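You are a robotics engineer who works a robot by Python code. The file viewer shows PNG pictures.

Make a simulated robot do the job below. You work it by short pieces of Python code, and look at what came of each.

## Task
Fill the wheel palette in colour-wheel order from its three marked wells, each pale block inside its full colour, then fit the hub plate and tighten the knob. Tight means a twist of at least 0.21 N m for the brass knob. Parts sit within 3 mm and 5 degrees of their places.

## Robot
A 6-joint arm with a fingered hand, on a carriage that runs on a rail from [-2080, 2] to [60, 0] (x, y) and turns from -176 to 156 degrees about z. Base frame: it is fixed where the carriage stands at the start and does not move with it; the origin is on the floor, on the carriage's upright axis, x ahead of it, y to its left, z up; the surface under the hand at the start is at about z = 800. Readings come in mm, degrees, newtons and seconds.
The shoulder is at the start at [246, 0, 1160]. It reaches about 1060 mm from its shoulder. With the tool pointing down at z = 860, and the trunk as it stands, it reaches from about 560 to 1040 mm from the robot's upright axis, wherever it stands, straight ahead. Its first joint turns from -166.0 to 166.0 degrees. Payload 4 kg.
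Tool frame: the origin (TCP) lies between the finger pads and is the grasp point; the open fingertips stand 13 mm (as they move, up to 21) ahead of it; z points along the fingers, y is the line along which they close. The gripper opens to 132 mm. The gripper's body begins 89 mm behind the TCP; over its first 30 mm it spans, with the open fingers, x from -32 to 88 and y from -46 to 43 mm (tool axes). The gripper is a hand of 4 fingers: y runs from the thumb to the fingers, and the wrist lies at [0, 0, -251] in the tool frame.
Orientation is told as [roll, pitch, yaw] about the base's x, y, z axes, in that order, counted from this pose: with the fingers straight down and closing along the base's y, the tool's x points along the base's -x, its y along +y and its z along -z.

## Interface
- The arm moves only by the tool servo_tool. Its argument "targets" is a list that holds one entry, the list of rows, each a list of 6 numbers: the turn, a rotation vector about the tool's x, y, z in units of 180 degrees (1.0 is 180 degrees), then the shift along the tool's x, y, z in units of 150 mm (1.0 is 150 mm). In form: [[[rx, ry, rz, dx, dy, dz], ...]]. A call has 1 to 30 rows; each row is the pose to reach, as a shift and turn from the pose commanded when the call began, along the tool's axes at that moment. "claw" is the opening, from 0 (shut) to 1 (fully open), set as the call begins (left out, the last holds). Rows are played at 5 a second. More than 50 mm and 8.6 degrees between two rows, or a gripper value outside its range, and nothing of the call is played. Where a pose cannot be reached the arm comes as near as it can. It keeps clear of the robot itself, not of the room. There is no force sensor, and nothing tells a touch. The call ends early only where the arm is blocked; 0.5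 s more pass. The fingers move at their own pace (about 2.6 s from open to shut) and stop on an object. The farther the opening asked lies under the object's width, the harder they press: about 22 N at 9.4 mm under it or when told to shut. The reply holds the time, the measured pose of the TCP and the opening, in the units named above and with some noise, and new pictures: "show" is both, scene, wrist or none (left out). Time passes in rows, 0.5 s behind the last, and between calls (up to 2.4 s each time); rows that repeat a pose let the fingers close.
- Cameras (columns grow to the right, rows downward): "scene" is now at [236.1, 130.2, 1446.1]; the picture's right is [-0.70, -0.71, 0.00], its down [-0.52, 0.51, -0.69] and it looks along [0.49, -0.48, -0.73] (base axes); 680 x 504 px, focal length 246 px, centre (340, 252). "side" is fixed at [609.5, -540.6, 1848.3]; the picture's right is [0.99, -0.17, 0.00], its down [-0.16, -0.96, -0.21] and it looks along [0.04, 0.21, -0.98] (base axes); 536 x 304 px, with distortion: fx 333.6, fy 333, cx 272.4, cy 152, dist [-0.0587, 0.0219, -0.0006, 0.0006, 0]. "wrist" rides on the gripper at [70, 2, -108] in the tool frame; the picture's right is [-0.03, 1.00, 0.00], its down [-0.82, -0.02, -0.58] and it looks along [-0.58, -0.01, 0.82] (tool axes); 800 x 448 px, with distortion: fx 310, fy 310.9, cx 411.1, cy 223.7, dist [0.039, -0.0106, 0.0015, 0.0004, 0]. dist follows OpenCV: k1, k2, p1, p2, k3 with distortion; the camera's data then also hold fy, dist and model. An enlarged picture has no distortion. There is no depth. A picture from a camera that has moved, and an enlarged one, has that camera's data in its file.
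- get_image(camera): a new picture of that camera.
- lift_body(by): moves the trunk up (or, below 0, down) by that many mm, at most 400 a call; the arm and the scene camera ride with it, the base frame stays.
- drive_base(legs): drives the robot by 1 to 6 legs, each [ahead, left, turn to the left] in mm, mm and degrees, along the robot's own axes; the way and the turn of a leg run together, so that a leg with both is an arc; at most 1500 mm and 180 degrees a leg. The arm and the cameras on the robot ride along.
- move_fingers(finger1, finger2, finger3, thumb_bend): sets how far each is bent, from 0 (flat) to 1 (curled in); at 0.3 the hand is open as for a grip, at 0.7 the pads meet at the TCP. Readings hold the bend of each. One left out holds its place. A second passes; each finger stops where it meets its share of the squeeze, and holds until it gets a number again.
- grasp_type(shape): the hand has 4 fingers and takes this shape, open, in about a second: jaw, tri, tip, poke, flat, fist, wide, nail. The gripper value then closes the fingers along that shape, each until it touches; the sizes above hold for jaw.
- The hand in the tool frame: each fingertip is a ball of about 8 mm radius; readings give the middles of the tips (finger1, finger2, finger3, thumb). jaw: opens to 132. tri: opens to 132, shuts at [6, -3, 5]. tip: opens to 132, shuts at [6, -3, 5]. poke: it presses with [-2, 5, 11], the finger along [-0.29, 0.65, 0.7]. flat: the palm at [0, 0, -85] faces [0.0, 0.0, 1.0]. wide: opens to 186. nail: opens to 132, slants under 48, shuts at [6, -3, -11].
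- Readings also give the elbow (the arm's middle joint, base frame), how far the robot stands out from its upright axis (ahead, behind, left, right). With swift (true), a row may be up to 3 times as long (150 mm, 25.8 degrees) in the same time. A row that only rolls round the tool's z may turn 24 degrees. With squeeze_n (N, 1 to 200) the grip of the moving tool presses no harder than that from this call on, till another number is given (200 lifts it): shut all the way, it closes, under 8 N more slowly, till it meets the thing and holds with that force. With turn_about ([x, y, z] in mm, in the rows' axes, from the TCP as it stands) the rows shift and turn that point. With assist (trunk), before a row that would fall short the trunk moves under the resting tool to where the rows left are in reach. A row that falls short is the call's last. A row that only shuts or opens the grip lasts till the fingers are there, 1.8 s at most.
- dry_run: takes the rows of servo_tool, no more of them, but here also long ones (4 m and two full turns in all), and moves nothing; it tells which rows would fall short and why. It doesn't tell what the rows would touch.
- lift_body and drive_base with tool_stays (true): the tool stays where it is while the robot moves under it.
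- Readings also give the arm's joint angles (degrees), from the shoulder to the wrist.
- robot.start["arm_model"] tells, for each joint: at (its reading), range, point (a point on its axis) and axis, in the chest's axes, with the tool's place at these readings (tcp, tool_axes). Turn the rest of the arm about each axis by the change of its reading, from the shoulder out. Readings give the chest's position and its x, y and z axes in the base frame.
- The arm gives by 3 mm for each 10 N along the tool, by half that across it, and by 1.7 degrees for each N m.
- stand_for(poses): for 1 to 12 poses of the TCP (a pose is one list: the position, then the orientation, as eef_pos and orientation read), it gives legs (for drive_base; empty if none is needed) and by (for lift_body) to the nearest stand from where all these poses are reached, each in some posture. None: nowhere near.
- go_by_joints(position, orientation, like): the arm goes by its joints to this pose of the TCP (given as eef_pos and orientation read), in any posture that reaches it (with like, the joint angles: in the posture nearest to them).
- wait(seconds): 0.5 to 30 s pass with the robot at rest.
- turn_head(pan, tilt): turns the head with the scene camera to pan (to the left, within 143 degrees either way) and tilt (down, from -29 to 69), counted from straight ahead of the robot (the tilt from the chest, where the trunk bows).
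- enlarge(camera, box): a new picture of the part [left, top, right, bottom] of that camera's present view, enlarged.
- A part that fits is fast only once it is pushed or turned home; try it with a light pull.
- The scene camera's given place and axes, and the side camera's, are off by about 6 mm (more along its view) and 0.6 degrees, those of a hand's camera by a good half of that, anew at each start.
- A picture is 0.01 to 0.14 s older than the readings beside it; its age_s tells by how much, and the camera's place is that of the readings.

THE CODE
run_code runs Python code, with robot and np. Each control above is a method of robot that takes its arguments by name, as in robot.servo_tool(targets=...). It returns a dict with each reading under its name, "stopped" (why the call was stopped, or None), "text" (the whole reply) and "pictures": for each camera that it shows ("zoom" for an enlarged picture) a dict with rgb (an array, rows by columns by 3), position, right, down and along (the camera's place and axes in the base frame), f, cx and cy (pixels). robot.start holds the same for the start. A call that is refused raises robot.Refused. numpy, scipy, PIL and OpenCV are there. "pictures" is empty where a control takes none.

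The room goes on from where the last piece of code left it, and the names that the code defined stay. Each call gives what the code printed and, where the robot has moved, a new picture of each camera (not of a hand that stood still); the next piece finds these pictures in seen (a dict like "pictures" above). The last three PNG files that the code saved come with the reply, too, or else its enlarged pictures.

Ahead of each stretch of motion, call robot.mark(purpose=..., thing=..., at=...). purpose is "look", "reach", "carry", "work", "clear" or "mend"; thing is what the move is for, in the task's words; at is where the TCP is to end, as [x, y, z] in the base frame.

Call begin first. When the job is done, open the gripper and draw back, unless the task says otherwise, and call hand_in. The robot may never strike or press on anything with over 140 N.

Request:
begin()

```text
The code runs in /workdir/runs/start0.
clock: 0.0
eef_pos: [713.7, -223.9, 1054.8]
orientation: [-0.1, -0.1, 0.1]
width: 131.9
shape: jaw
bend: [0.3, 0.3, 0.3, 0.3]
fingertips: [[18.6, 73.8, 4.6], [-18.4, 74.6, 4.6], [-18.2, -73.3, 5.3], [17.9, -74.1, 4.2]]
joint angles: [25.6, 24.6, 0.0, 107.4, -0.1, 47.9, -115.5]
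elbow: [438.3, -93.9, 1529.5]
trunk travel left (down, up): [-475.0, 153.0]
robot x, y, heading: [1.6, -2.9, -0.0]
stands out: [776.0, 2310.0, 238.0, 307.0]
chest position: [245.8, 0.1, 1160.7]
chest axes: [[1.0, 0.0, 0.0], [0.0, 1.0, 0.0], [0.0, 0.0, 1.0]]
head pan, tilt: [-44.7, 46.6]
at 0 s; pictures: scene, wrist, side
```

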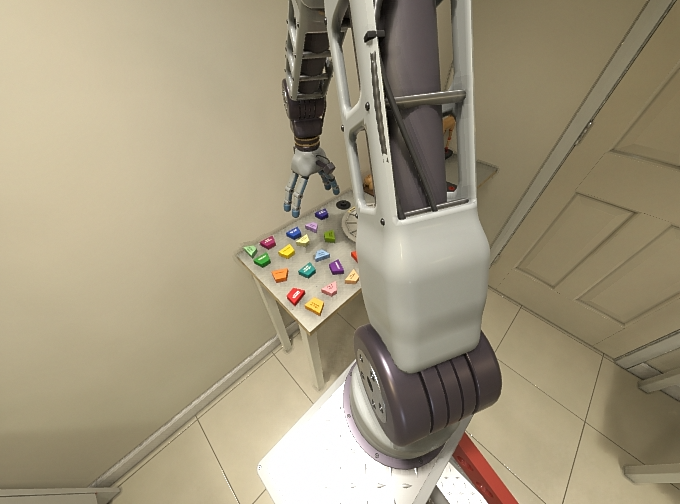

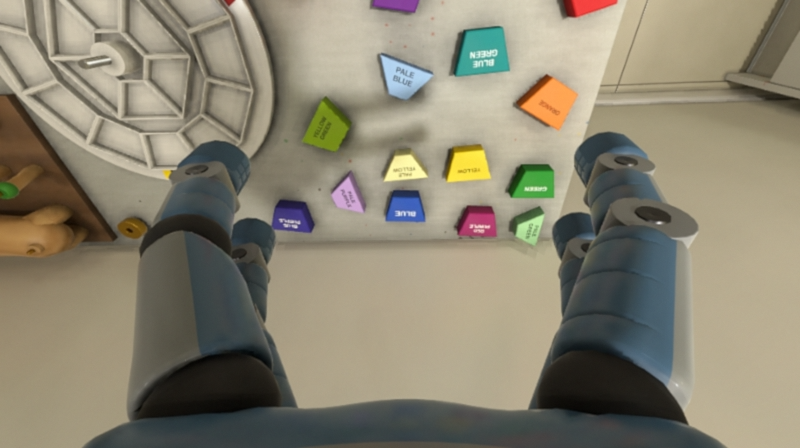

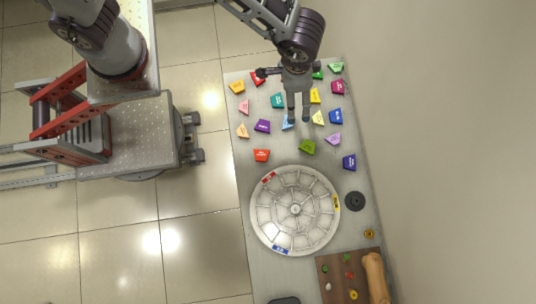

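```python
print(robot.start.keys())
for k,v in robot.start.items():
    if k not in('pictures',): print(k, v)
for k,p in robot.start['pictures'].items():
    print(k,{a:b for a,b in p.items() if a!='rgb'})
from PIL import Image
def save(p,name): Image.fromarray(p['rgb']).save(name)
r=robot.enlarge(camera='side',box=[240,155,390,265]); 
print(r['text']); z1=r['pictures']['zoom']; save(z1,'a.png'); print(z1['rgb'].shape,{a:b for a,b in z1.items() if a!='rgb'})
r=robot.enlarge(camera='side',box=[220,55,370,180]); z2=r['pictures']['zoom']; save(z2,'b.png')
```

```text
dict_keys(['stopped', 'text', 'clock', 'eef_pos', 'orientation', 'width', 'shape', 'bend', 'fingertips', 'joint angles', 'elbow', 'trunk travel left (down, up)', 'robot x, y, heading', 'stands out', 'chest position', 'chest axes', 'head pan, tilt', 'pictures', 'arm_model'])
stopped None
text clock: 0.0
eef_pos: [713.7, -223.9, 1054.8]
orientation: [-0.1, -0.1, 0.1]
width: 131.9
shape: jaw
bend: [0.3, 0.3, 0.3, 0.3]
fingertips: [[18.6, 73.8, 4.6], [-18.4, 74.6, 4.6], [-18.2, -73.3, 5.3], [17.9, -74.1, 4.2]]
joint angles: [25.6, 24.6, 0.0, 107.4, -0.1, 47.9, -115.5]
elbow: [438.3, -93.9, 1529.5]
trunk travel left (down, up): [-475.0, 153.0]
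robot x, y, heading: [1.6, -2.9, -0.0]
stands out: [776.0, 2310.0, 238.0, 307.0]
chest position: [245.8, 0.1, 1160.7]
chest axes: [[1.0, 0.0, 0.0], [0.0, 1.0, 0.0], [0.0, 0.0, 1.0]]
head pan, tilt: [-44.7, 46.6]
clock 0.0
eef_pos [713.7, -223.9, 1054.8]
orientation [-0.1, -0.1, 0.1]
width 131.9
shape jaw
bend [0.3, 0.3, 0.3, 0.3]
fingertips [[18.6, 73.8, 4.6], [-18.4, 74.6, 4.6], [-18.2, -73.3, 5.3], [17.9, -74.1, 4.2]]
joint angles [25.6, 24.6, 0.0, 107.4, -0.1, 47.9, -115.5]
elbow [438.3, -93.9, 1529.5]
trunk travel left (down, up) [-475.0, 153.0]
robot x, y, heading [1.6, -2.9, -0.0]
stands out [776.0, 2310.0, 238.0, 307.0]
chest position [245.8, 0.1, 1160.7]
chest axes [[1.0, 0.0, 0.0], [0.0, 1.0, 0.0], [0.0, 0.0, 1.0]]
head pan, tilt [-44.7, 46.6]
arm_model {'at': [25.58, 24.63, 0.0, 107.42, -0.07, 47.85, -115.51], 'range': [[-164.0, 164.0], [-84.0, 118.0], [0.0, 0.0], [2.0, 147.0], [-164.0, 164.0], [-115.0, 115.0], [-172.0, 172.0]], 'point': [[0.0, 0.0, -162.5], [0.0, 0.0, 0.0], [47.8, -22.9, 115.6], [192.2, -92.0, 368.7], [297.0, -142.2, 317.9], [468.3, -224.1, 146.6], [468.3, -224.2, 76.6]], 'axis': [[0.0, 0.0, -1.0], [0.4318, 0.902, 0.0], [0.0, 0.0, 0.0], [0.4318, 0.902, 0.0], [0.6697, -0.3206, -0.6698], [0.4311, 0.9023, -0.0009], [0.0011, -0.0015, -1.0]], 'slides': [False, False, False, False, False, False, False], 'tcp': [468.5, -224.5, -104.7], 'tool_axes': [[-1.0, 0.0004, -0.0011], [0.0005, 1.0, -0.0015], [0.0011, -0.0015, -1.0]]}
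scene {'position': array([ 236.1,  130.2, 1446.1]), 'right': array([-0.7039, -0.7103,  0.    ]), 'down': array([-0.5161,  0.5114, -0.6871]), 'along': array([ 0.4881, -0.4836, -0.7266]), 'f': 246.4, 'cx': 340.0, 'cy': 252.0, 'age_s': 0.105}
wrist {'position': array([ 644.1, -223.2, 1164.6]), 'right': array([ 0.0248,  0.9997, -0.0027]), 'down': array([ 0.8163, -0.0187,  0.5773]), 'along': array([ 0.5771, -0.0165, -0.8166]), 'f': 310.0, 'cx': 411.1, 'cy': 223.7, 'fy': 310.9, 'dist': array([ 0.039 , -0.0106,  0.0015,  0.0004,  0.    ]), 'model': 'radial', 'age_s': 0.124}
side {'position': array([ 609.5, -540.6, 1848.3]), 'right': array([ 0.986 , -0.1667,  0.    ]), 'down': array([-0.1629, -0.9635, -0.2126]), 'along': array([ 0.0354,  0.2096, -0.9771]), 'f': 333.6, 'cx': 272.4, 'cy': 152.0, 'fy': 333.0, 'dist': array([-0.0587,  0.0219, -0.0006,  0.0006,  0.    ]), 'model': 'radial', 'age_s': 0.088}
2.74 times; it has an f, cx and cy of its own
(306, 536, 3) {'position': array([ 609.5, -540.6, 1848.3]), 'right': array([ 0.986 , -0.1667,  0.    ]), 'down': array([-0.1629, -0.9635, -0.2126]), 'along': array([ 0.0354,  0.2096, -0.9771]), 'f': 914.2, 'cx': 149.4, 'cy': -8.2, 'age_s': 0.088}
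at 0 s; pictures: a.png, b.png
```

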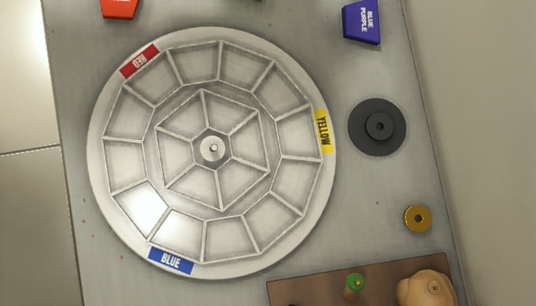

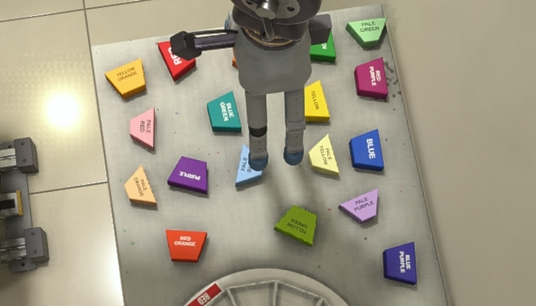

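```python
import cv2, pickle
from scipy.spatial.transform import Rotation as Rot
def camR(p): return np.array([p['right'],p['down'],p['along']],float)
def proj(p,P):
    P=np.atleast_2d(np.array(P,float)); q=(P-p['position'])@camR(p).T
    x=q[:,0]/q[:,2]; y=q[:,1]/q[:,2]
    if 'dist' in p and p['dist'] is not None:
        k1,k2,p1,p2,k3=p['dist']; r2=x*x+y*y; c=1+k1*r2+k2*r2**2+k3*r2**3
        x,y=x*c+2*p1*x*y+p2*(r2+2*x*x), y*c+p1*(r2+2*y*y)+2*p2*x*y
    return np.c_[p['f']*x+p['cx'],p.get('fy',p['f'])*y+p['cy']]
def ray(p,uv):
    uv=np.atleast_2d(np.array(uv,float))
    K=np.array([[p['f'],0,p['cx']],[0,p.get('fy',p['f']),p['cy']],[0,0,1]])
    d=p.get('dist',None)
    n=cv2.undistortPoints(uv.reshape(-1,1,2),K,np.array(d) if d is not None else np.zeros(5)).reshape(-1,2)
    return np.c_[n,np.ones(len(n))]@np.linalg.inv(camR(p)).T
def unproj(p,uv,z):
    d=ray(p,uv); t=(z-p['position'][2])/d[:,2]
    return p['position']+d*t[:,None]
def ortho(p,x0,x1,y0,y1,z,s=3,ret_mask=False):
    # image: right=+x, down=-y
    xs=x0+(np.arange(int((x1-x0)*s)))/s; ys=y1-(np.arange(int((y1-y0)*s)))/s
    X,Y=np.meshgrid(xs,ys); uv=proj(p,np.c_[X.ravel(),Y.ravel(),np.full(X.size,z)]).astype(np.float32)
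    mx=uv[:,0].reshape(X.shape); my=uv[:,1].reshape(X.shape)
    im=cv2.remap(p['rgb'],mx,my,cv2.INTER_CUBIC)
    if ret_mask:
        h,w=p['rgb'].shape[:2]
        return im,(mx>2)&(mx<w-3)&(my>2)&(my<h-3)
    return im
side_tiles=[]
for top in range(50,280,42):
    for left in (218,295):
        r=robot.enlarge(camera='side',box=[left,top,left+89,top+50]); side_tiles.append(r['pictures']['zoom'])
print(r['text'])
def mosaic(tiles,x0,x1,y0,y1,z,s):
    acc=None
    for t in tiles:
        im,m=ortho(t,x0,x1,y0,y1,z,s,True)
        if acc is None: acc=np.zeros(im.shape); w=np.zeros(m.shape)
        acc+=im*m[...,None]; w+=m
    return (acc/np.maximum(w,1)[...,None]).astype(np.uint8)
def grid(im,x0,x1,y0,y1,s,step=50):
    im=im.copy()
    for x in range(int(np.ceil(x0/step))*step,int(x1),step):
        u=int((x-x0)*s); cv2.line(im,(u,0),(u,10),(255,0,0),1); cv2.putText(im,str(x),(u+2,22),0,0.45,(255,0,0),1)
    for y in range(int(np.ceil(y0/step))*step,int(y1),step):
        v=int((y1-y)*s); cv2.line(im,(0,v),(10,v),(255,0,0),1); cv2.putText(im,str(y),(12,v+4),0,0.45,(255,0,0),1)
    return im
Image.fromarray(grid(mosaic(side_tiles,480,980,-380,0,815,2.4),480,980,-380,0,2.4)).save('a.png')
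Image.fromarray(grid(mosaic(side_tiles,500,980,-720,-330,810,2.4),500,980,-720,-330,2.4)).save('b.png')
```

```text
Traceback (most recent call last):
  File "code2", line 34, in <module>
    r=robot.enlarge(camera='side',box=[left,top,left+89,top+50]); side_tiles.append(r['pictures']['zoom'])
Refused: 310 is not a number from 0 to 304
at 0 s; pictures: 011_zoom.png, 012_zoom.png, 013_zoom.png
```

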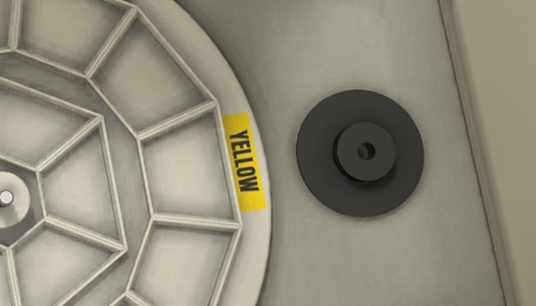

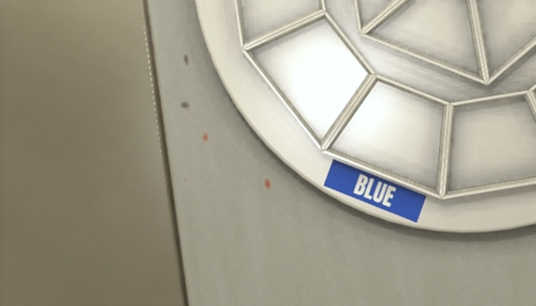

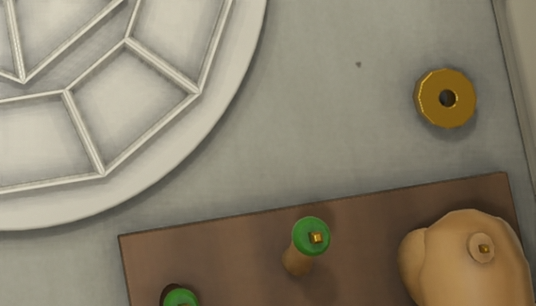

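```python
def mosaic(tiles,x0,x1,y0,y1,z,s):
    acc=None
    for t in tiles:
        im,m=ortho(t,x0,x1,y0,y1,z,s,True)
        if acc is None: acc=np.zeros(im.shape); w=np.zeros(m.shape)
        acc+=im*m[...,None]; w+=m
    return (acc/np.maximum(w,1)[...,None]).astype(np.uint8)
def grid(im,x0,x1,y0,y1,s,step=50):
    im=im.copy()
    for x in range(int(np.ceil(x0/step))*step,int(x1),step):
        u=int((x-x0)*s); cv2.line(im,(u,0),(u,10),(255,0,0),1); cv2.putText(im,str(x),(u+2,22),0,0.45,(255,0,0),1)
    for y in range(int(np.ceil(y0/step))*step,int(y1),step):
        v=int((y1-y)*s); cv2.line(im,(0,v),(10,v),(255,0,0),1); cv2.putText(im,str(y),(12,v+4),0,0.45,(255,0,0),1)
    return im
Image.fromarray(grid(mosaic(side_tiles,480,980,-380,0,815,2.4),480,980,-380,0,2.4)).save('a.png')
Image.fromarray(grid(mosaic(side_tiles,480,980,-720,-330,810,2.4),480,980,-720,-330,2.4)).save('b.png')
w0=robot.start['pictures']['wrist']
Image.fromarray(grid(ortho(w0,480,980,-380,0,815,2.4),480,980,-380,0,2.4)).save('c.png')
```

```text
at 0 s; pictures: a.png, b.png, c.png
```

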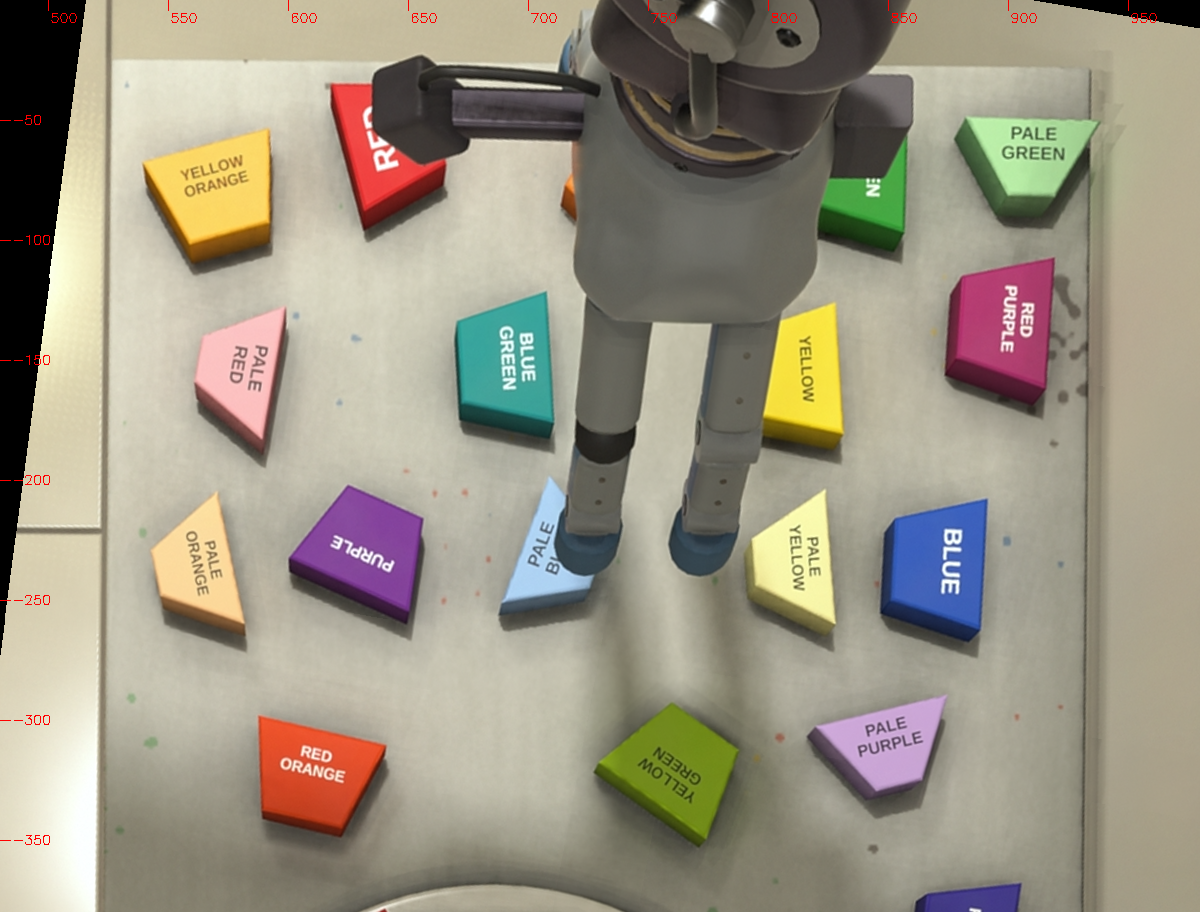

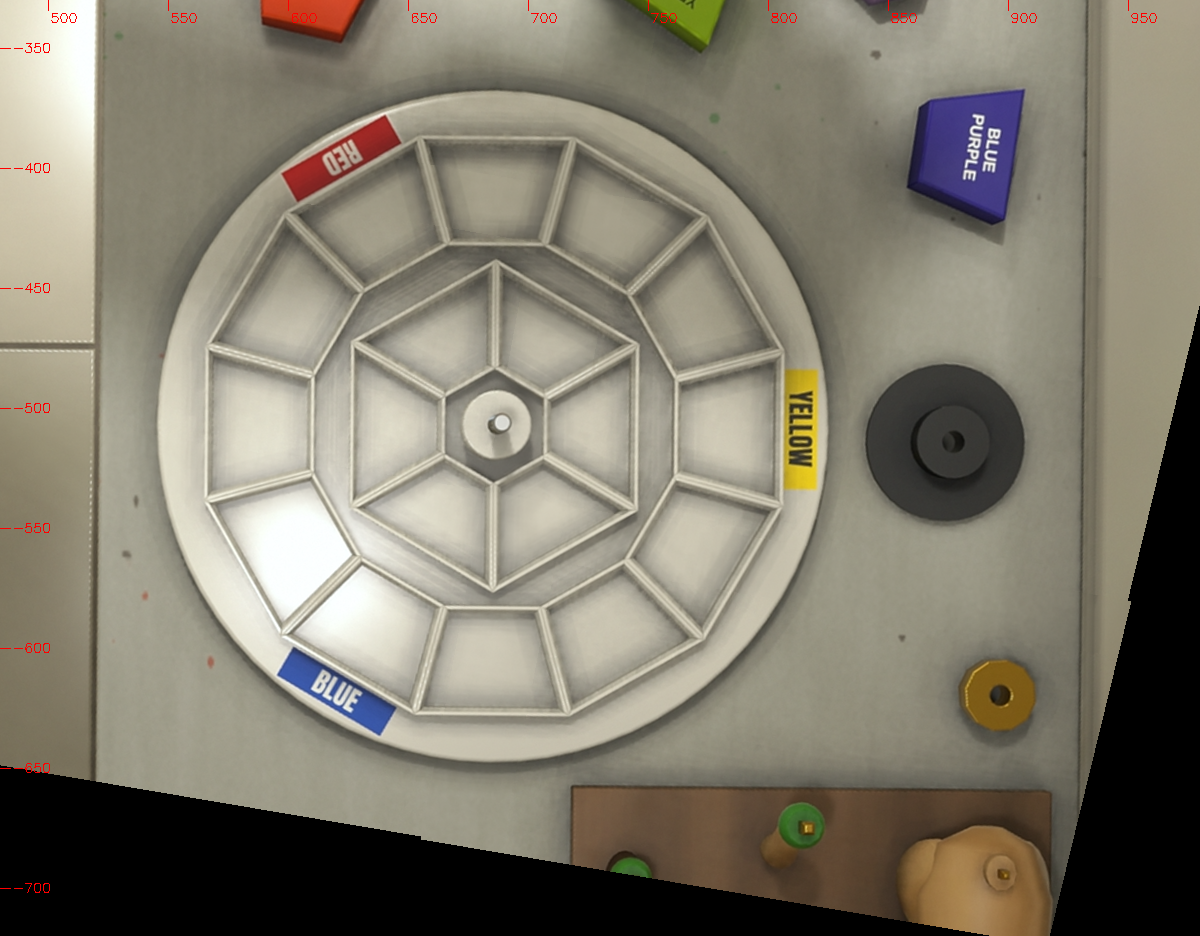

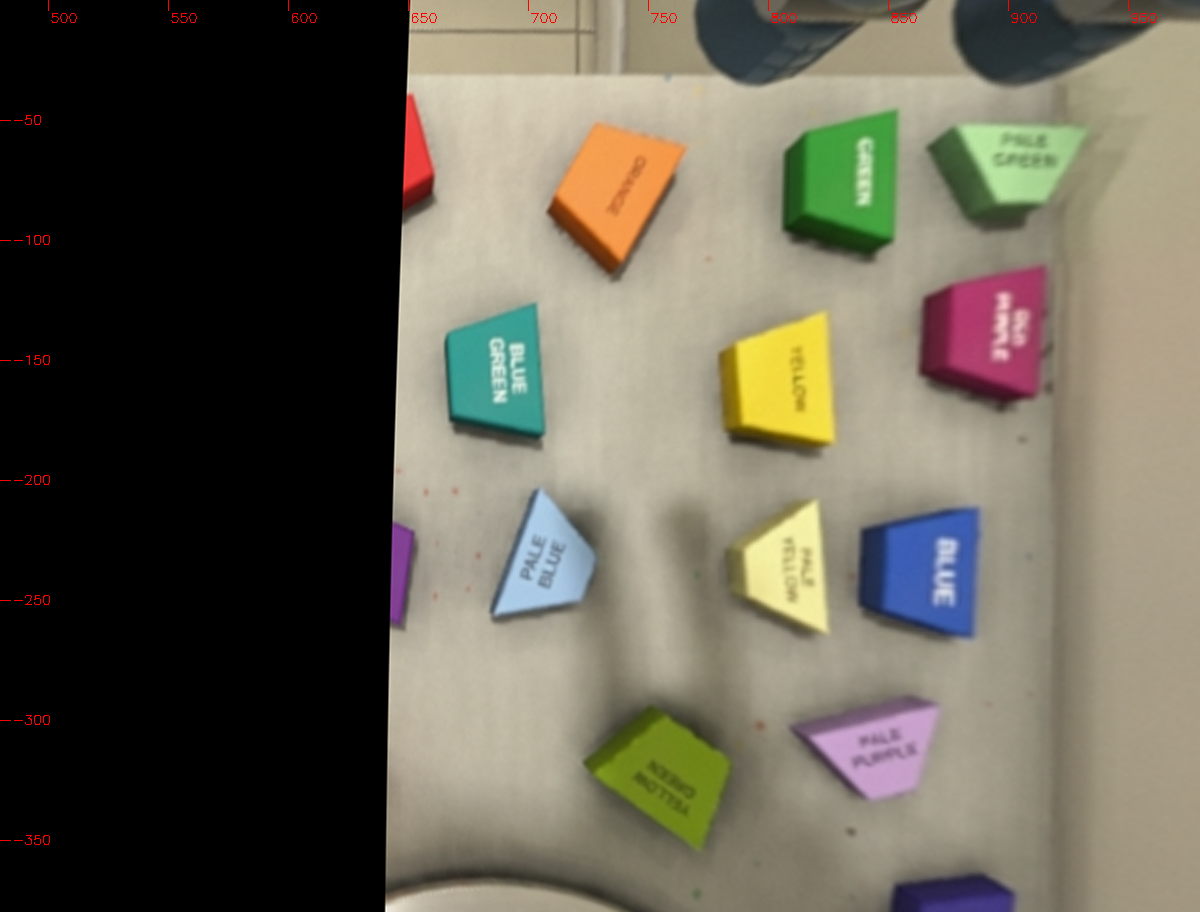

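```python
r=robot.enlarge(camera='wrist',box=[0,0,300,168]); wz1=r['pictures']['zoom']; save(wz1,'a.png'); print(r['text'])
r=robot.enlarge(camera='wrist',box=[60,150,260,262]); wz2=r['pictures']['zoom']; save(wz2,'b.png')
r=robot.enlarge(camera='scene',box=[235,190,385,330]); sz1=r['pictures']['zoom']; save(sz1,'c.png');print(r['text'])
```

```text
2.72 times; it has an f, cx and cy of its own
3.60 times; it has an f, cx and cy of its own
at 0 s; pictures: a.png, b.png, c.png
```

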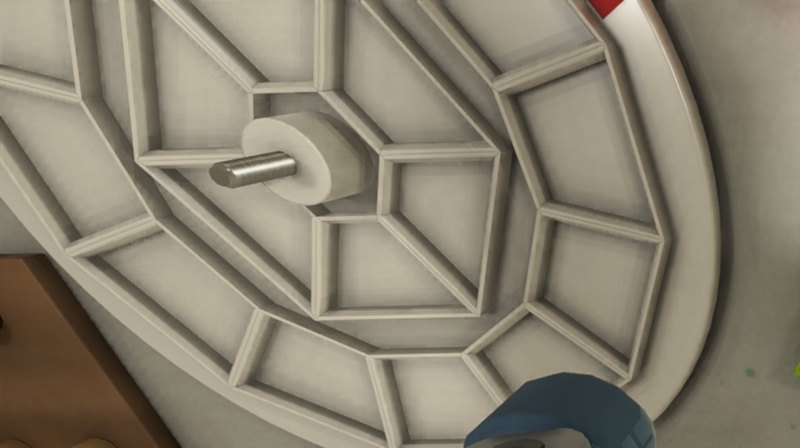

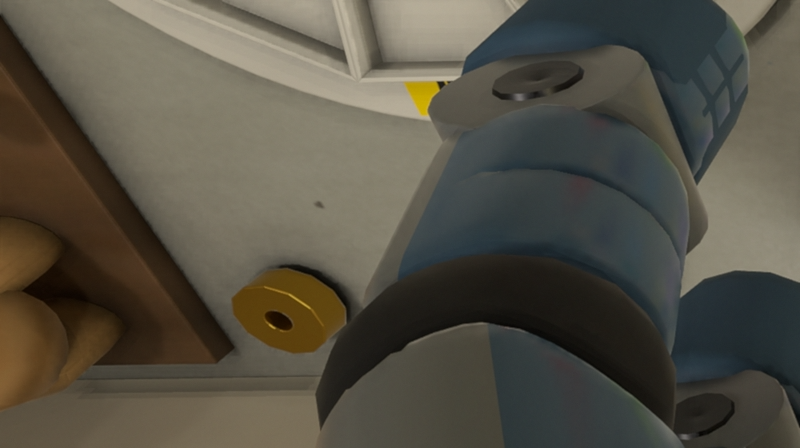

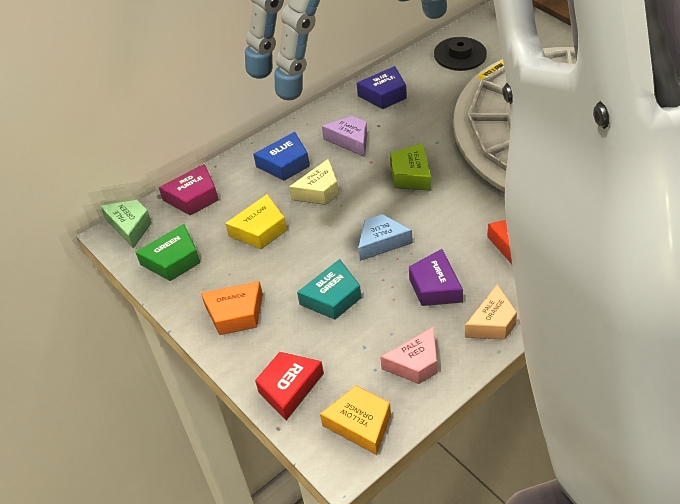

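```python
import time
t=time.time()
def tiles(cam,boxes):
    out=[]
    for b in boxes:
        out.append(robot.enlarge(camera=cam,box=[int(v) for v in b])['pictures']['zoom'])
    return out
wrist_tiles0=tiles('wrist',[[l,tp,l+200,tp+112] for tp in (0,75,150) for l in (0,140,280,420)])
scene_tiles0=tiles('scene',[[l,tp,l+113,tp+84] for tp in (190,245) for l in (235,280)])
print(time.time()-t)
Image.fromarray(grid(mosaic(scene_tiles0,480,980,-540,0,815,2),480,980,-540,0,2)).save('a.png')
Image.fromarray(grid(mosaic(wrist_tiles0,600,980,-680,0,815,2),600,980,-680,0,2)).save('b.png')
z=robot.enlarge(camera='wrist',box=[50,20,184,95])['pictures']['zoom']; wz_hub=z; save(z,'c.png')
```

```text
11.456229448318481
at 0 s; pictures: a.png, b.png, c.png
```

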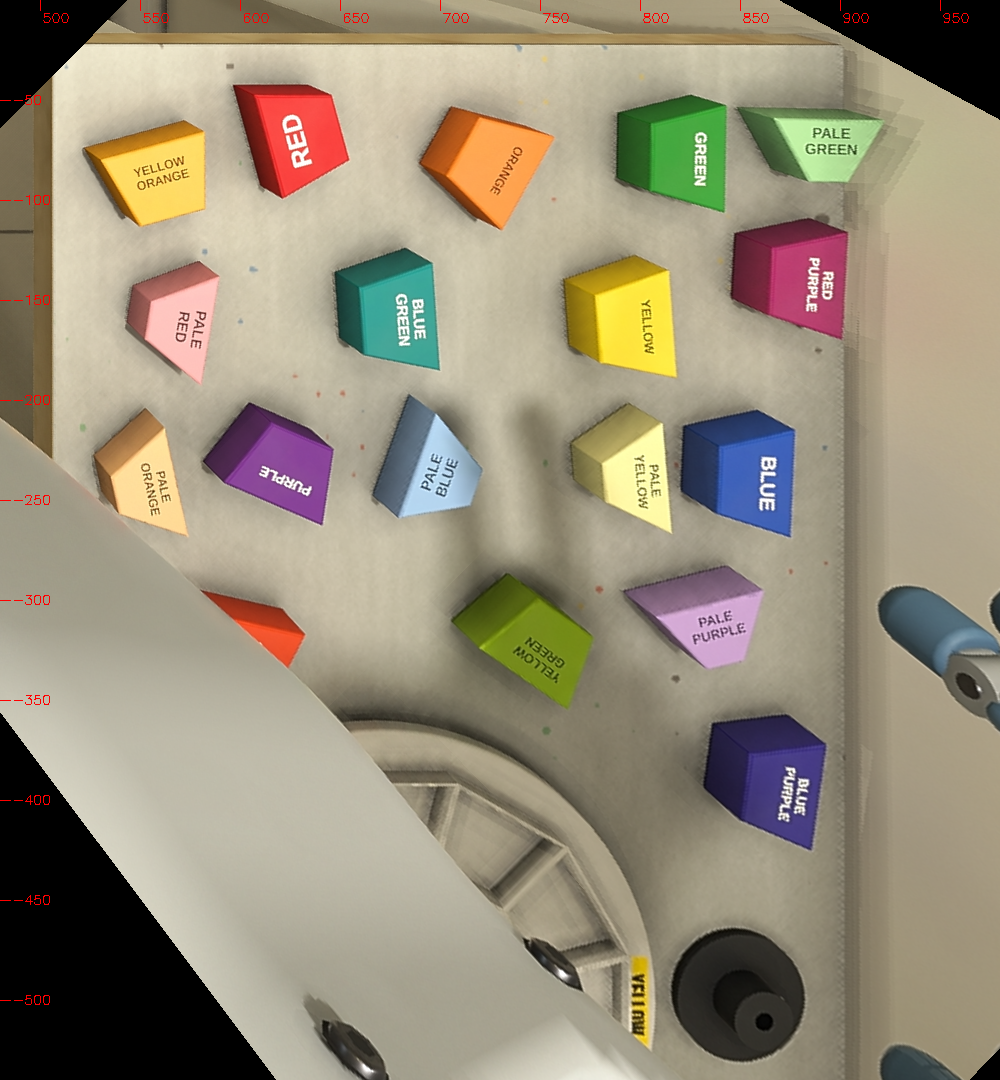

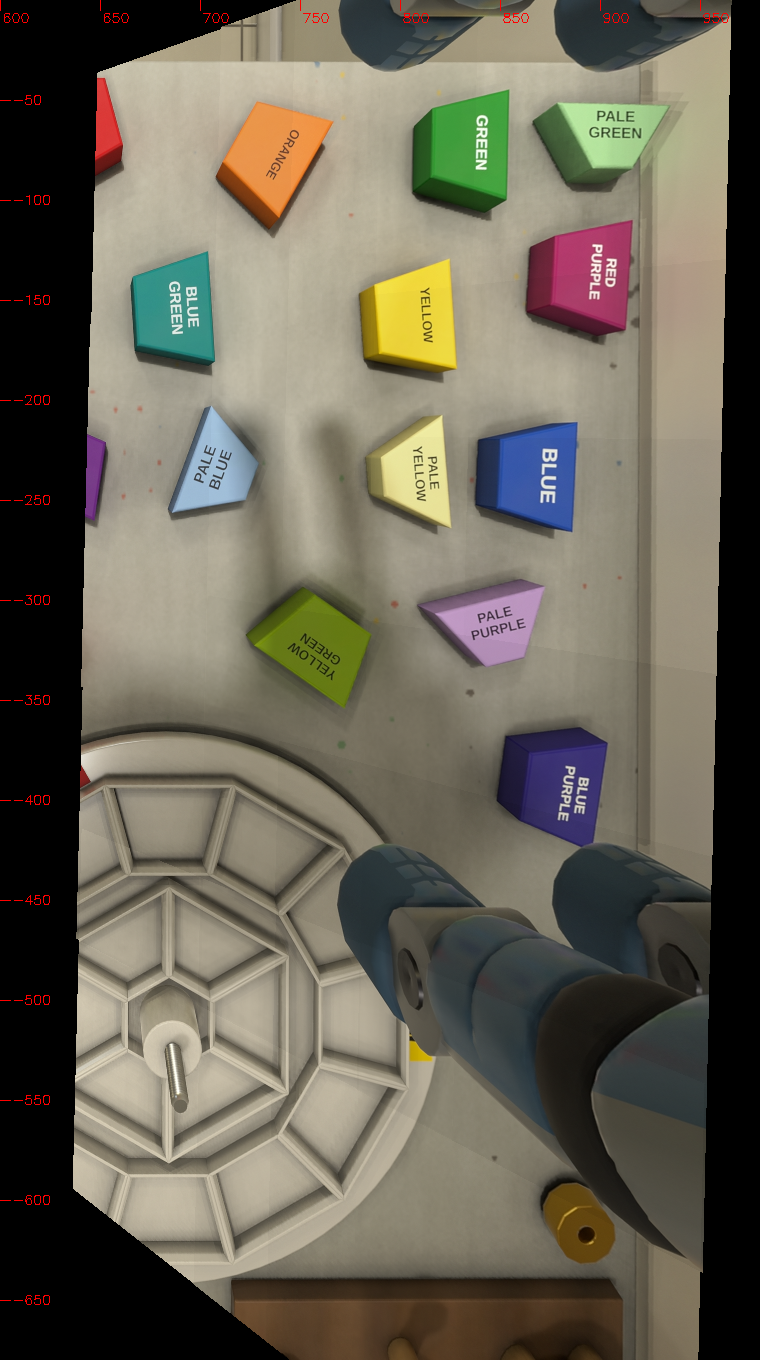

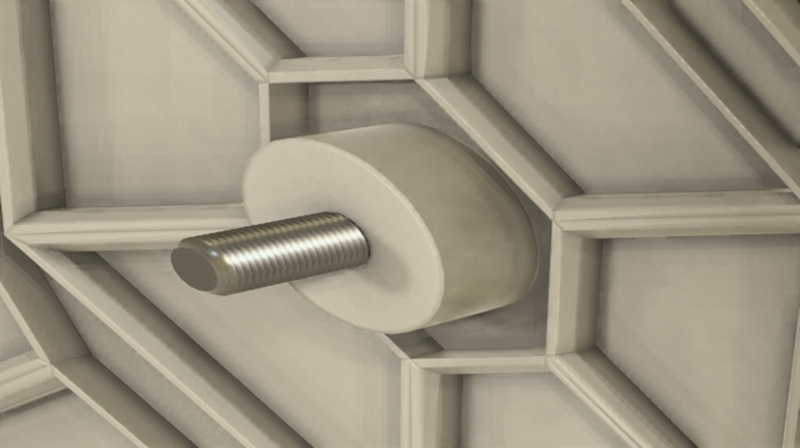

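```python
lib = r'''
import numpy as np, cv2
from scipy.spatial.transform import Rotation as Rot
from scipy.optimize import least_squares
from scipy.ndimage import map_coordinates, gaussian_filter
from PIL import Image
def orthn(R):
    u,s,vt=np.linalg.svd(R); return u@vt
class View:
    """a set of pictures from one camera pose; corr = 6 numbers (rot deg in camera axes, shift mm in camera axes)"""
    def __init__(s,tiles,name=''):
        s.tiles=sorted(tiles,key=lambda t:-t['f']); s.name=name
        s.R0=orthn(np.mean([[t['right'],t['down'],t['along']] for t in tiles],0)); s.p0=np.mean([t['position'] for t in tiles],0)
        s.corr=np.zeros(6)
        s.ims=[t['rgb'].astype(np.float32) for t in s.tiles]
    def pose(s,c=None):
        c=s.corr if c is None else c
        return Rot.from_rotvec(np.radians(c[:3])).as_matrix().T@s.R0, s.p0+s.R0.T@c[3:]
    def norm(s,P,c=None):
        R,p=s.pose(c); q=(np.asarray(P,float)-p)@R.T
        return q[...,:2]/q[...,2:3]
    def depth(s,P):
        R,p=s.pose(); return (np.asarray(P,float)-p)@R[2]
    def unnorm(s,n,z,c=None):
        R,p=s.pose(c); n=np.asarray(n,float); d=np.concatenate([n,np.ones(n.shape[:-1]+(1,))],-1)@R
        return p+d*((z-p[2])/d[...,2])[...,None]
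    def pix(s,t,n):
        x=n[...,0]; y=n[...,1]
        if t.get('dist',None) is not None:
            k1,k2,p1,p2,k3=t['dist']; r2=np.minimum(x*x+y*y,4); c=1+k1*r2+k2*r2**2+k3*r2**3
            x,y=x*c+2*p1*x*y+p2*(r2+2*x*x), y*c+p1*(r2+2*y*y)+2*p2*x*y
        return t['f']*x+t['cx']-0.5, t.get('fy',t['f'])*y+t['cy']-0.5
    def sample(s,n,rowwise=False):
        out=np.zeros(n.shape[:-1]+(3,),np.float32); done=np.zeros(n.shape[:-1],bool)
        for t,im in zip(s.tiles,s.ims):
            u,v=s.pix(t,n); h,w=im.shape[:2]
            m=(u>1)&(u<w-2)&(v>1)&(v<h-2)
            if rowwise: m=m&m.all(-1,keepdims=True)
            m&=~done
            if m.any():
                for k in range(3): out[...,k][m]=map_coordinates(im[...,k],[v[m],u[m]],order=1)
                done|=m
        return out,done
    def ortho(s,x0,x1,y0,y1,z,sc):
        xs=x0+np.arange(int((x1-x0)*sc))/sc; ys=y1-np.arange(int((y1-y0)*sc))/sc
        X,Y=np.meshgrid(xs,ys); P=np.stack([X,Y,np.full(X.shape,z,float)],-1)
        o,d=s.sample(s.norm(P)); o[s.depth(P)<5]=0
        return np.ascontiguousarray(o.clip(0,255).astype(np.uint8))
    def draw(s,im,segs,x0,y1,z,sc,col=(255,0,255)):
        for a,b in segs:
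            q=s.unnorm(s.norm(np.array([a,b])),z); uv=np.c_[(q[:,0]-x0)*sc,(y1-q[:,1])*sc]
            cv2.line(im,tuple((uv[0]*16).astype(int).tolist()),tuple((uv[1]*16).astype(int).tolist()),col,1,cv2.LINE_AA,4)
        return im
    def edge(s,a,b,win=1.5,npt=10,margin=0.12,thr=6,step=0.1):
        """finds the image edge near 3D segment a-b. returns t (along), measured normalised pts"""
        a=np.array(a,float); b=np.array(b,float); t=np.linspace(margin,1-margin,npt); P=a+(b-a)*t[:,None]
        n=s.norm(P); d=s.norm(b)-s.norm(a); L=np.linalg.norm(d)
        d=d/L; nr=np.array([-d[1],d[0]]); dep=s.depth(P).mean()
        o=np.arange(-win-0.6,win+0.6+1e-6,step)/dep
        al=np.linspace(-0.5,0.5,3)*L*(1-2*margin)/npt
        acc=0; ok=np.ones(npt,bool)
        for e in al:
            im,dn=s.sample(n[:,None,:]+e*d+o[None,:,None]*nr,True); acc=acc+im/3; ok&=dn.all(1)
        g=np.linalg.norm(gaussian_filter(acc,(0,0.2/step,0),order=(0,1,0),mode='nearest'),axis=2)/step
        k0=int(round(0.6/step)); T=[];N=[]
        for i in range(npt):
            if not ok[i]: continue
            k=k0+np.argmax(g[i,k0:-k0])
            if k<=k0 or k>=g.shape[1]-k0-1 or g[i,k]<thr: continue
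            den=g[i,k-1]-2*g[i,k]+g[i,k+1]; dk=0.5*(g[i,k-1]-g[i,k+1])/den if den<0 else 0
            T.append(t[i]); N.append(n[i]+(o[k]+dk*step/dep)*nr)
        return np.array(T),np.array(N).reshape(-1,2),dep
def linedist(na,nb,N):
    d=nb-na; d=d/np.linalg.norm(d,axis=-1,keepdims=True); e=N-na
    return d[...,0]*e[...,1]-d[...,1]*e[...,0]
def blockpts(pose,shape,z):
    """pose x,y,th (th: direction from short to long side, deg); centre = midway between the parallel sides"""
    x,y,th=pose[:3]; L,S,D=shape; c,s_=np.cos(np.radians(th)),np.sin(np.radians(th))
    q=np.array([[D/2,L/2],[D/2,-L/2],[-D/2,-S/2],[-D/2,S/2]])
    return np.c_[x+c*q[:,0]-s_*q[:,1],y+s_*q[:,0]+c*q[:,1],np.full(4,z)]
'''
open('lib.py','w').write(lib); exec(lib)
Vside=View(side_tiles,'side'); Vscene=View(scene_tiles0,'scene'); Vw0=View(wrist_tiles0+[wz_hub],'w0')
pk={'side':(Vside,480,0,2.4,815,{
'YO':[(143,162),(269,128),(190,246),(270,224)],'pR':[(286,307),(263,436),(202,340),(195,381)],'BG':[(546,292),(553,420),(457,322),(461,404)],
'RP':[(1054,258),(1045,386),(961,277),(955,359)],'pG':[(967,117),(1100,121),(1010,194),(1052,195)],'pO':[(218,492),(244,621),(152,550),(161,592)],
'P':[(290,556),(410,607),(348,486),(423,518)],'pY':[(825,490),(835,622),(751,538),(754,580)],'B':[(987,499),(980,627),(895,518),(890,600)],
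'RO':[(259,716),(386,745),(262,808),(342,826)],'YG':[(596,765),(706,836),(672,703),(739,748)],'pP':[(817,726),(946,695),(880,785),(921,776)]}),
'w0':(Vw0,600,0,2,815,{'O':[(333,122),(278,216),(257,101),(222,160)],'G':[(509,90),(507,196),(433,109),(431,176)],'pG':[(560,102),(668,105),(595,166),(630,167)],
'RP':[(632,220),(625,328),(555,236),(550,303)],'BG':[(208,251),(214,358),(135,277),(139,345)],'Y':[(450,259),(456,367),(377,285),(381,352)],
'pB':[(211,406),(173,509),(258,464),(246,497)],'pY':[(442,416),(451,527),(381,456),(383,491)],'B':[(577,422),(572,531),(500,438),(497,507)],
'YG':[(255,647),(346,708),(317,596),(372,634)],'pP':[(437,614),(544,586),(490,666),(524,657)],'BP':[(607,742),(592,848),(528,752),(519,820)]}),
'scene':(Vscene,480,0,2,815,{'YO':[(101,158),(203,131),(140,225),(205,209)],'R':[(254,97),(282,197),(332,95),(349,160)],'O':[(554,136),(501,231),(479,117),(446,176)],
'G':[(726,104),(725,212),(650,124),(649,192)],'pG':[(775,116),(884,119),(812,181),(846,182)],'RP':[(847,232),(842,338),(771,248),(767,316)],
'pR':[(218,277),(201,383),(150,304),(144,338)],'BG':[(433,263),(440,370),(361,289),(365,356)],'Y':[(669,270),(676,377),(597,296),(601,363)],
'pO':[(164,428),(187,536),(112,477),(119,511)],'P':[(226,483),(324,525),(272,424),(334,450)],'pB':[(436,413),(399,517),(483,470),(471,503)],
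'pY':[(662,421),(672,533),(602,462),(604,497)],'B':[(794,429),(791,537),(718,445),(716,513)],'YG':[(478,648),(569,709),(538,598),(593,635)],
'pP':[(656,614),(763,587),(709,667),(742,659)],'BP':[(826,744),(812,850),(749,754),(740,822)]})}
names=['R','RO','O','YO','Y','YG','G','BG','B','BP','P','RP','pR','pO','pY','pG','pB','pP']
obs=[]; init={}
for vn,(V,x0,y1,s,z,d) in pk.items():
    for n,c in d.items():
        c=np.array(c,float); P=np.c_[x0+c[:,0]/s,y1-c[:,1]/s,np.full(4,z)]
        dv=(P[0]+P[1]-P[2]-P[3])/2; th=np.degrees(np.arctan2(dv[1],dv[0])); po=[*P.mean(0)[:2],th]
        init.setdefault(n,po)
        M=blockpts(po,(54,34,37) if n[0]!='p' else (55,17,32),z)
        idx=[int(np.argmin(np.linalg.norm(M-p,axis=1))) for p in P]
        obs.append((vn,n,idx,V.norm(P),V.depth(P).mean()))
Vs={'side':Vside,'scene':Vscene,'w0':Vw0}
def unpack(x):
    return {'side':x[0:6],'scene':x[6:12],'w0':x[12:18]},x[18],x[19:22],x[22:25],{n:x[25+3*i:28+3*i] for i,n in enumerate(names)}
sig={'side':np.array([.35,.35,.35,3.5,3.5,6]),'scene':np.array([.35,.35,.35,3.5,3.5,6]),'w0':np.array([.25,.25,.25,2,2,3])}
def res(x):
    c,z,s1,s2,po=unpack(x); r=[c[k]/sig[k] for k in c]
    for vn,n,idx,N,dep in obs:
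        r.append(((Vs[vn].norm(blockpts(po[n],s2 if n[0]=='p' else s1,z)[idx],c[vn])-N)*dep/0.5).ravel())
    return np.concatenate(r)
x0=np.r_[np.zeros(18),815,54,34,37,55,17,32,np.ravel([init[n] for n in names])]
s=least_squares(res,x0,loss='soft_l1'); c,ztop,s1,s2,po=unpack(s.x)
np.set_printoptions(precision=2,suppress=True,linewidth=150)
print(c,ztop,s1,s2,np.sqrt(np.mean(s.fun**2))); print(po)
for k in c: Vs[k].corr=c[k].copy()
```

```text
{'side': array([-0.05, -0.29, -0.37,  2.33,  2.84,  3.43]), 'scene': array([-0.1 ,  0.02,  0.11, -5.84, -6.53, -9.19]), 'w0': array([-0.26, -0.13, -0.07,  0.25, -2.46, -0.79])} 820.700899571044 [53.52 33.71 37.47] [54.65 17.38 31.46] 0.8034359377523103
{'R': array([ 637.65,  -64.4 , -164.73]), 'RO': array([ 606.78, -327.17,   77.32]), 'O': array([733.63, -78.35, -30.04]), 'YO': array([566.04, -86.27, 105.15]), 'Y': array([ 804.31, -159.77,    3.91]), 'YG': array([ 758.07, -321.79, -124.02]), 'G': array([830.73, -74.99,  -0.83]), 'BG': array([ 685.14, -155.93,    4.  ]), 'B': array([ 863.98, -237.73,   -2.64]), 'BP': array([ 876.57, -393.82,   -7.41]), 'P': array([ 629.09, -231.81, -112.97]), 'RP': array([ 890.43, -138.18,   -3.14]), 'pR': array([ 574.06, -159.1 ,   -8.86]), 'pO': array([ 557.2 , -240.8 ,   11.63]), 'pY': array([ 803.53, -236.46,    3.47]), 'pG': array([901.72, -70.79,  88.53]), 'pB': array([ 708.98, -234.88,  159.77]), 'pP': array([ 845.26, -314.21,  104.44])}
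at 0 s; pictures: none, as the robot has not moved
```

```python
def block_edges(V,pose,shape,zt,zb):
    """visible edges as index pairs into 8 pts (0-3 top, 4-7 bottom)"""
    T=blockpts(pose,shape,zt); E=[(i,(i+1)%4) for i in range(4)]
    R,p=V.pose(); cen=T.mean(0)
    for i in range(4):
        j=(i+1)%4; m=(T[i]+T[j])/2; e=T[j]-T[i]; n=np.array([e[1],-e[0],0]); n/=np.linalg.norm(n)
        if n@(m-cen)<0: n=-n
        v=p-m
        if (n@v)/v[2]*(zt-zb)>3.5: E.append((4+i,4+j))
    return E
def b8(pose,shape,zt,zb): return np.r_[blockpts(pose,shape,zt),blockpts(pose,shape,zb)]
hid={'side':['R','O','G','Y','pB'],'scene':['RO'],'w0':['R','P','RO','YO','pR','pO']}
zb=800.5
for it in range(2):
    eo=[]
    for vn,V in Vs.items():
        for n in names:
            if n in hid[vn]: continue
            sh=s2 if n[0]=='p' else s1; P=b8(po[n],sh,ztop,zb)
            for i,j in block_edges(V,po[n],sh,ztop,zb):
                t,N,dep=V.edge(P[i],P[j],win=1.8 if it==0 else 1.0,npt=6)
                if len(t)>2: eo.append((vn,n,i,j,N,dep))
    def res2(x):
        c,z,s1,s2,po=unpack(x[:-1]); r=[c[k]/sig[k] for k in c]; cache={}
        for vn,n,i,j,N,dep in eo:
            if (vn,n) not in cache: cache[vn,n]=Vs[vn].norm(b8(po[n],s2 if n[0]=='p' else s1,z,x[-1]),c[vn])
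            q=cache[vn,n]; r.append(linedist(q[i],q[j],N)*dep/0.4)
        return np.concatenate(r)
    s=least_squares(res2,np.r_[s.x[:79],zb],loss='cauchy',max_nfev=15); c,ztop,s1,s2,po=unpack(s.x[:-1]); zb=s.x[-1]
    for k in c: Vs[k].corr=c[k].copy()
    print(c,ztop,zb,s1,s2,np.median(np.abs(s.fun))*0.4)
print(po)
im=Vside.ortho(660,830,-590,-420,812,6); Image.fromarray(grid(im,660,830,-590,-420,6,10)).save('a.png')
im=Vw0.ortho(640,810,-590,-420,812,6); Image.fromarray(grid(im,640,810,-590,-420,6,10)).save('b.png')
```

```text
{'side': array([-0.04, -0.29, -0.42,  2.35,  2.71,  3.88]), 'scene': array([-0.07, -0.  ,  0.05, -5.9 , -6.59, -9.29]), 'w0': array([-0.29, -0.13, -0.08,  0.27, -2.46, -0.7 ])} 820.7328647255965 800.8268203134518 [54.02 33.95 37.6 ] [55.37 18.34 31.48] 0.11443377198575864
{'side': array([-0.1 , -0.15, -0.4 ,  1.13,  1.89,  2.23]), 'scene': array([ -0.18,   0.12,   0.02,  -8.35,  -9.29, -12.23]), 'w0': array([-0.24, -0.16, -0.05,  0.24, -0.64, -0.58])} 820.5032225546388 800.6069668702199 [54.32 33.97 37.73] [55.59 19.25 31.6 ] 0.08612348244701219
{'R': array([ 639.24,  -63.71, -165.02]), 'RO': array([ 607.93, -327.79,   77.42]), 'O': array([735.65, -77.9 , -29.51]), 'YO': array([567.25, -86.13, 105.27]), 'Y': array([ 805.67, -159.5 ,    3.93]), 'YG': array([ 759.54, -322.02, -125.02]), 'G': array([832.79, -74.47,  -1.16]), 'BG': array([ 686.57, -155.75,    3.65]), 'B': array([ 866.16, -238.03,   -2.62]), 'BP': array([ 878.93, -394.71,   -8.14]), 'P': array([ 630.15, -232.03, -113.52]), 'RP': array([ 892.84, -137.93,   -3.39]), 'pR': array([ 575.47, -159.03,   -9.62]), 'pO': array([ 558.26, -241.48,   12.07]), 'pY': array([ 805.49, -237.26,    4.63]), 'pG': array([903.4 , -70.62,  88.97]), 'pB': array([ 710.37, -235.38,  159.76]), 'pP': array([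 846.68, -314.94,  103.87])}
at 0 s; pictures: a.png, b.png
```

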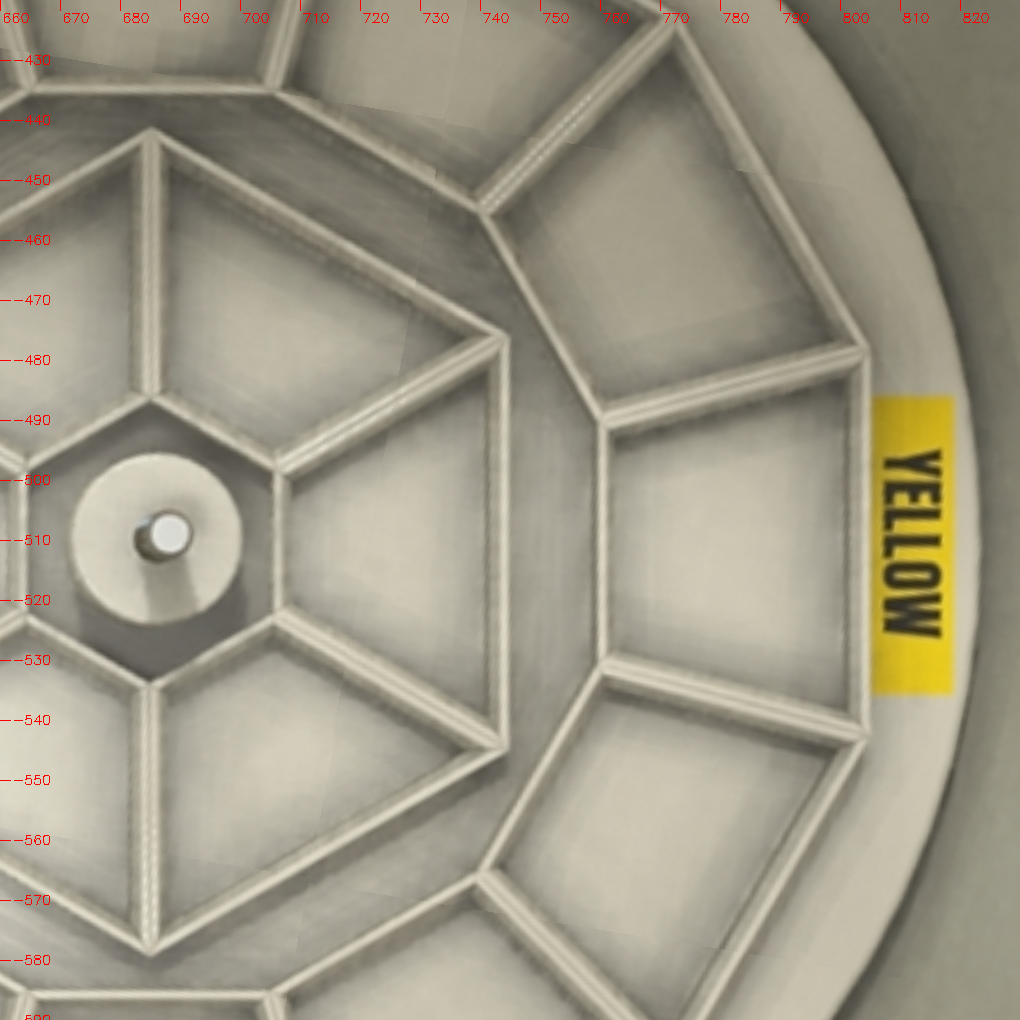

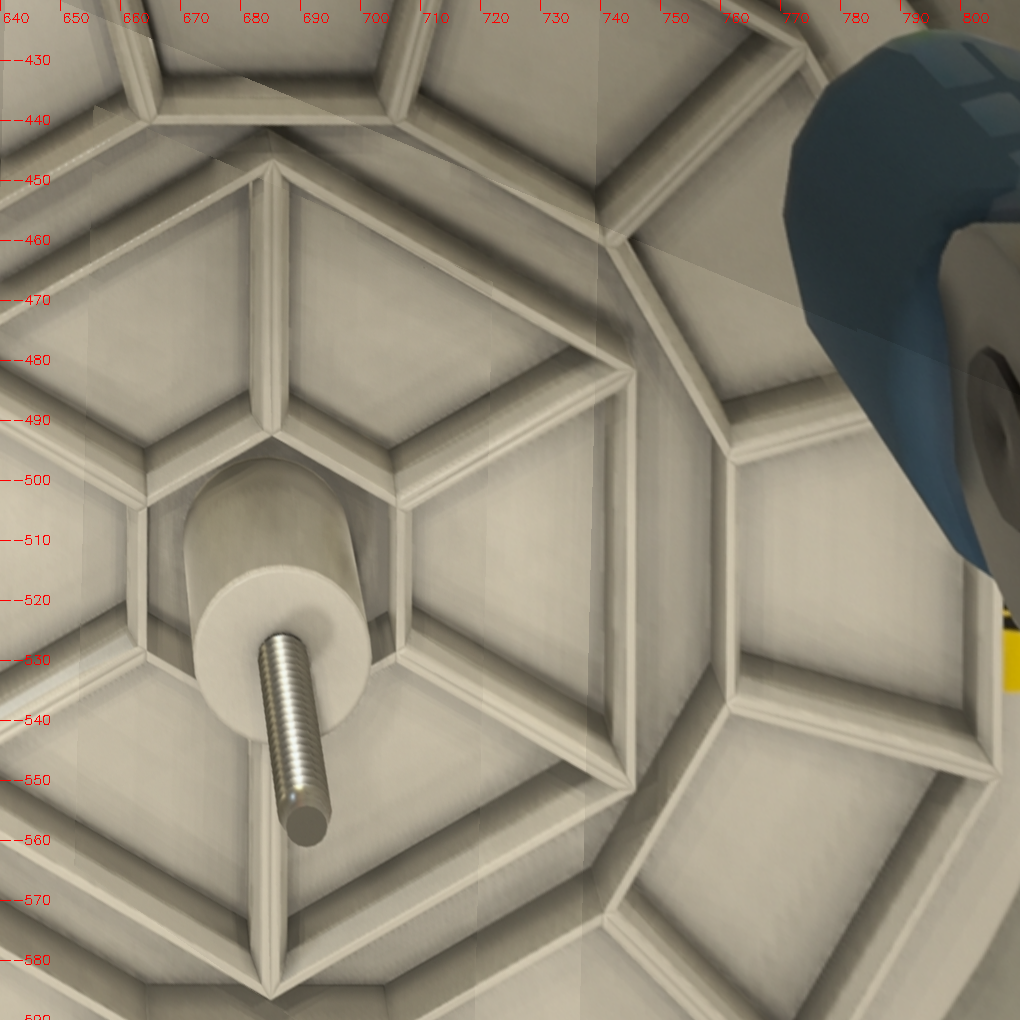

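```python
def tri(rays):
    A=np.zeros((3,3));b=np.zeros(3)
    for p,q in rays:
        d=(q-p)/np.linalg.norm(q-p); M=np.eye(3)-np.outer(d,d); A+=M; b+=M@p
    X=np.linalg.solve(A,b)
    return X,[round(float(np.linalg.norm(np.cross(X-p,(q-p)/np.linalg.norm(q-p)))),2) for p,q in rays]
def oray(V,uv,x0,y1,z,s): return V.pose()[1],np.array([x0+uv[0]/s,y1-uv[1]/s,z])
for nm,a,b in [('hexT',(151,129),(274,160)),('hexRT',(508,336),(634,371)),('hexRB',(507,749),(633,791)),('hexB',(149,954),(270,998)),('inT',(151,402),(272,436)),('boss',(157,539),(282,654)),('stud',(171,533),(307,826)),('outRB',(870,738),(1000,776))]:
    print(nm,*tri([oray(Vside,a,660,-420,812,6),oray(Vw0,b,640,-420,812,6)]))
ims=[grid(V.ortho(820,940,-570,-450,800.6,5),820,940,-570,-450,5,20) for V in (Vside,Vscene)]
Image.fromarray(np.hstack(ims)).save('a.png')
Vw0b=View([robot.enlarge(camera='wrist',box=[70,190,204,265])['pictures']['zoom']]); Vw0b.corr=Vw0.corr
ims=[grid(V.ortho(860,930,-660,-580,800.6,8),860,930,-660,-580,8,10) for V in (Vside,Vw0b)]
Image.fromarray(np.hstack(ims)).save('b.png')
save(robot.enlarge(camera='scene',box=[300,170,413,254])['pictures']['zoom'],'c.png')
```

```text
hexT [ 684.74 -442.18  819.07] [0.08, 0.08]
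hexRT [ 743.64 -476.48  819.28] [0.08, 0.08]
hexRB [ 743.43 -544.83  819.5 ] [0.1, 0.1]
hexB [ 684.22 -578.74  819.37] [0.09, 0.09]
inT [ 684.59 -487.37  818.92] [0.08, 0.08]
boss [ 684.48 -510.51  833.31] [0.12, 0.12]
stud [ 684.57 -510.45  861.76] [0.17, 0.17]
outRB [ 803.62 -543.02  818.81] [0.1, 0.1]
at 0 s; pictures: a.png, b.png, c.png
```

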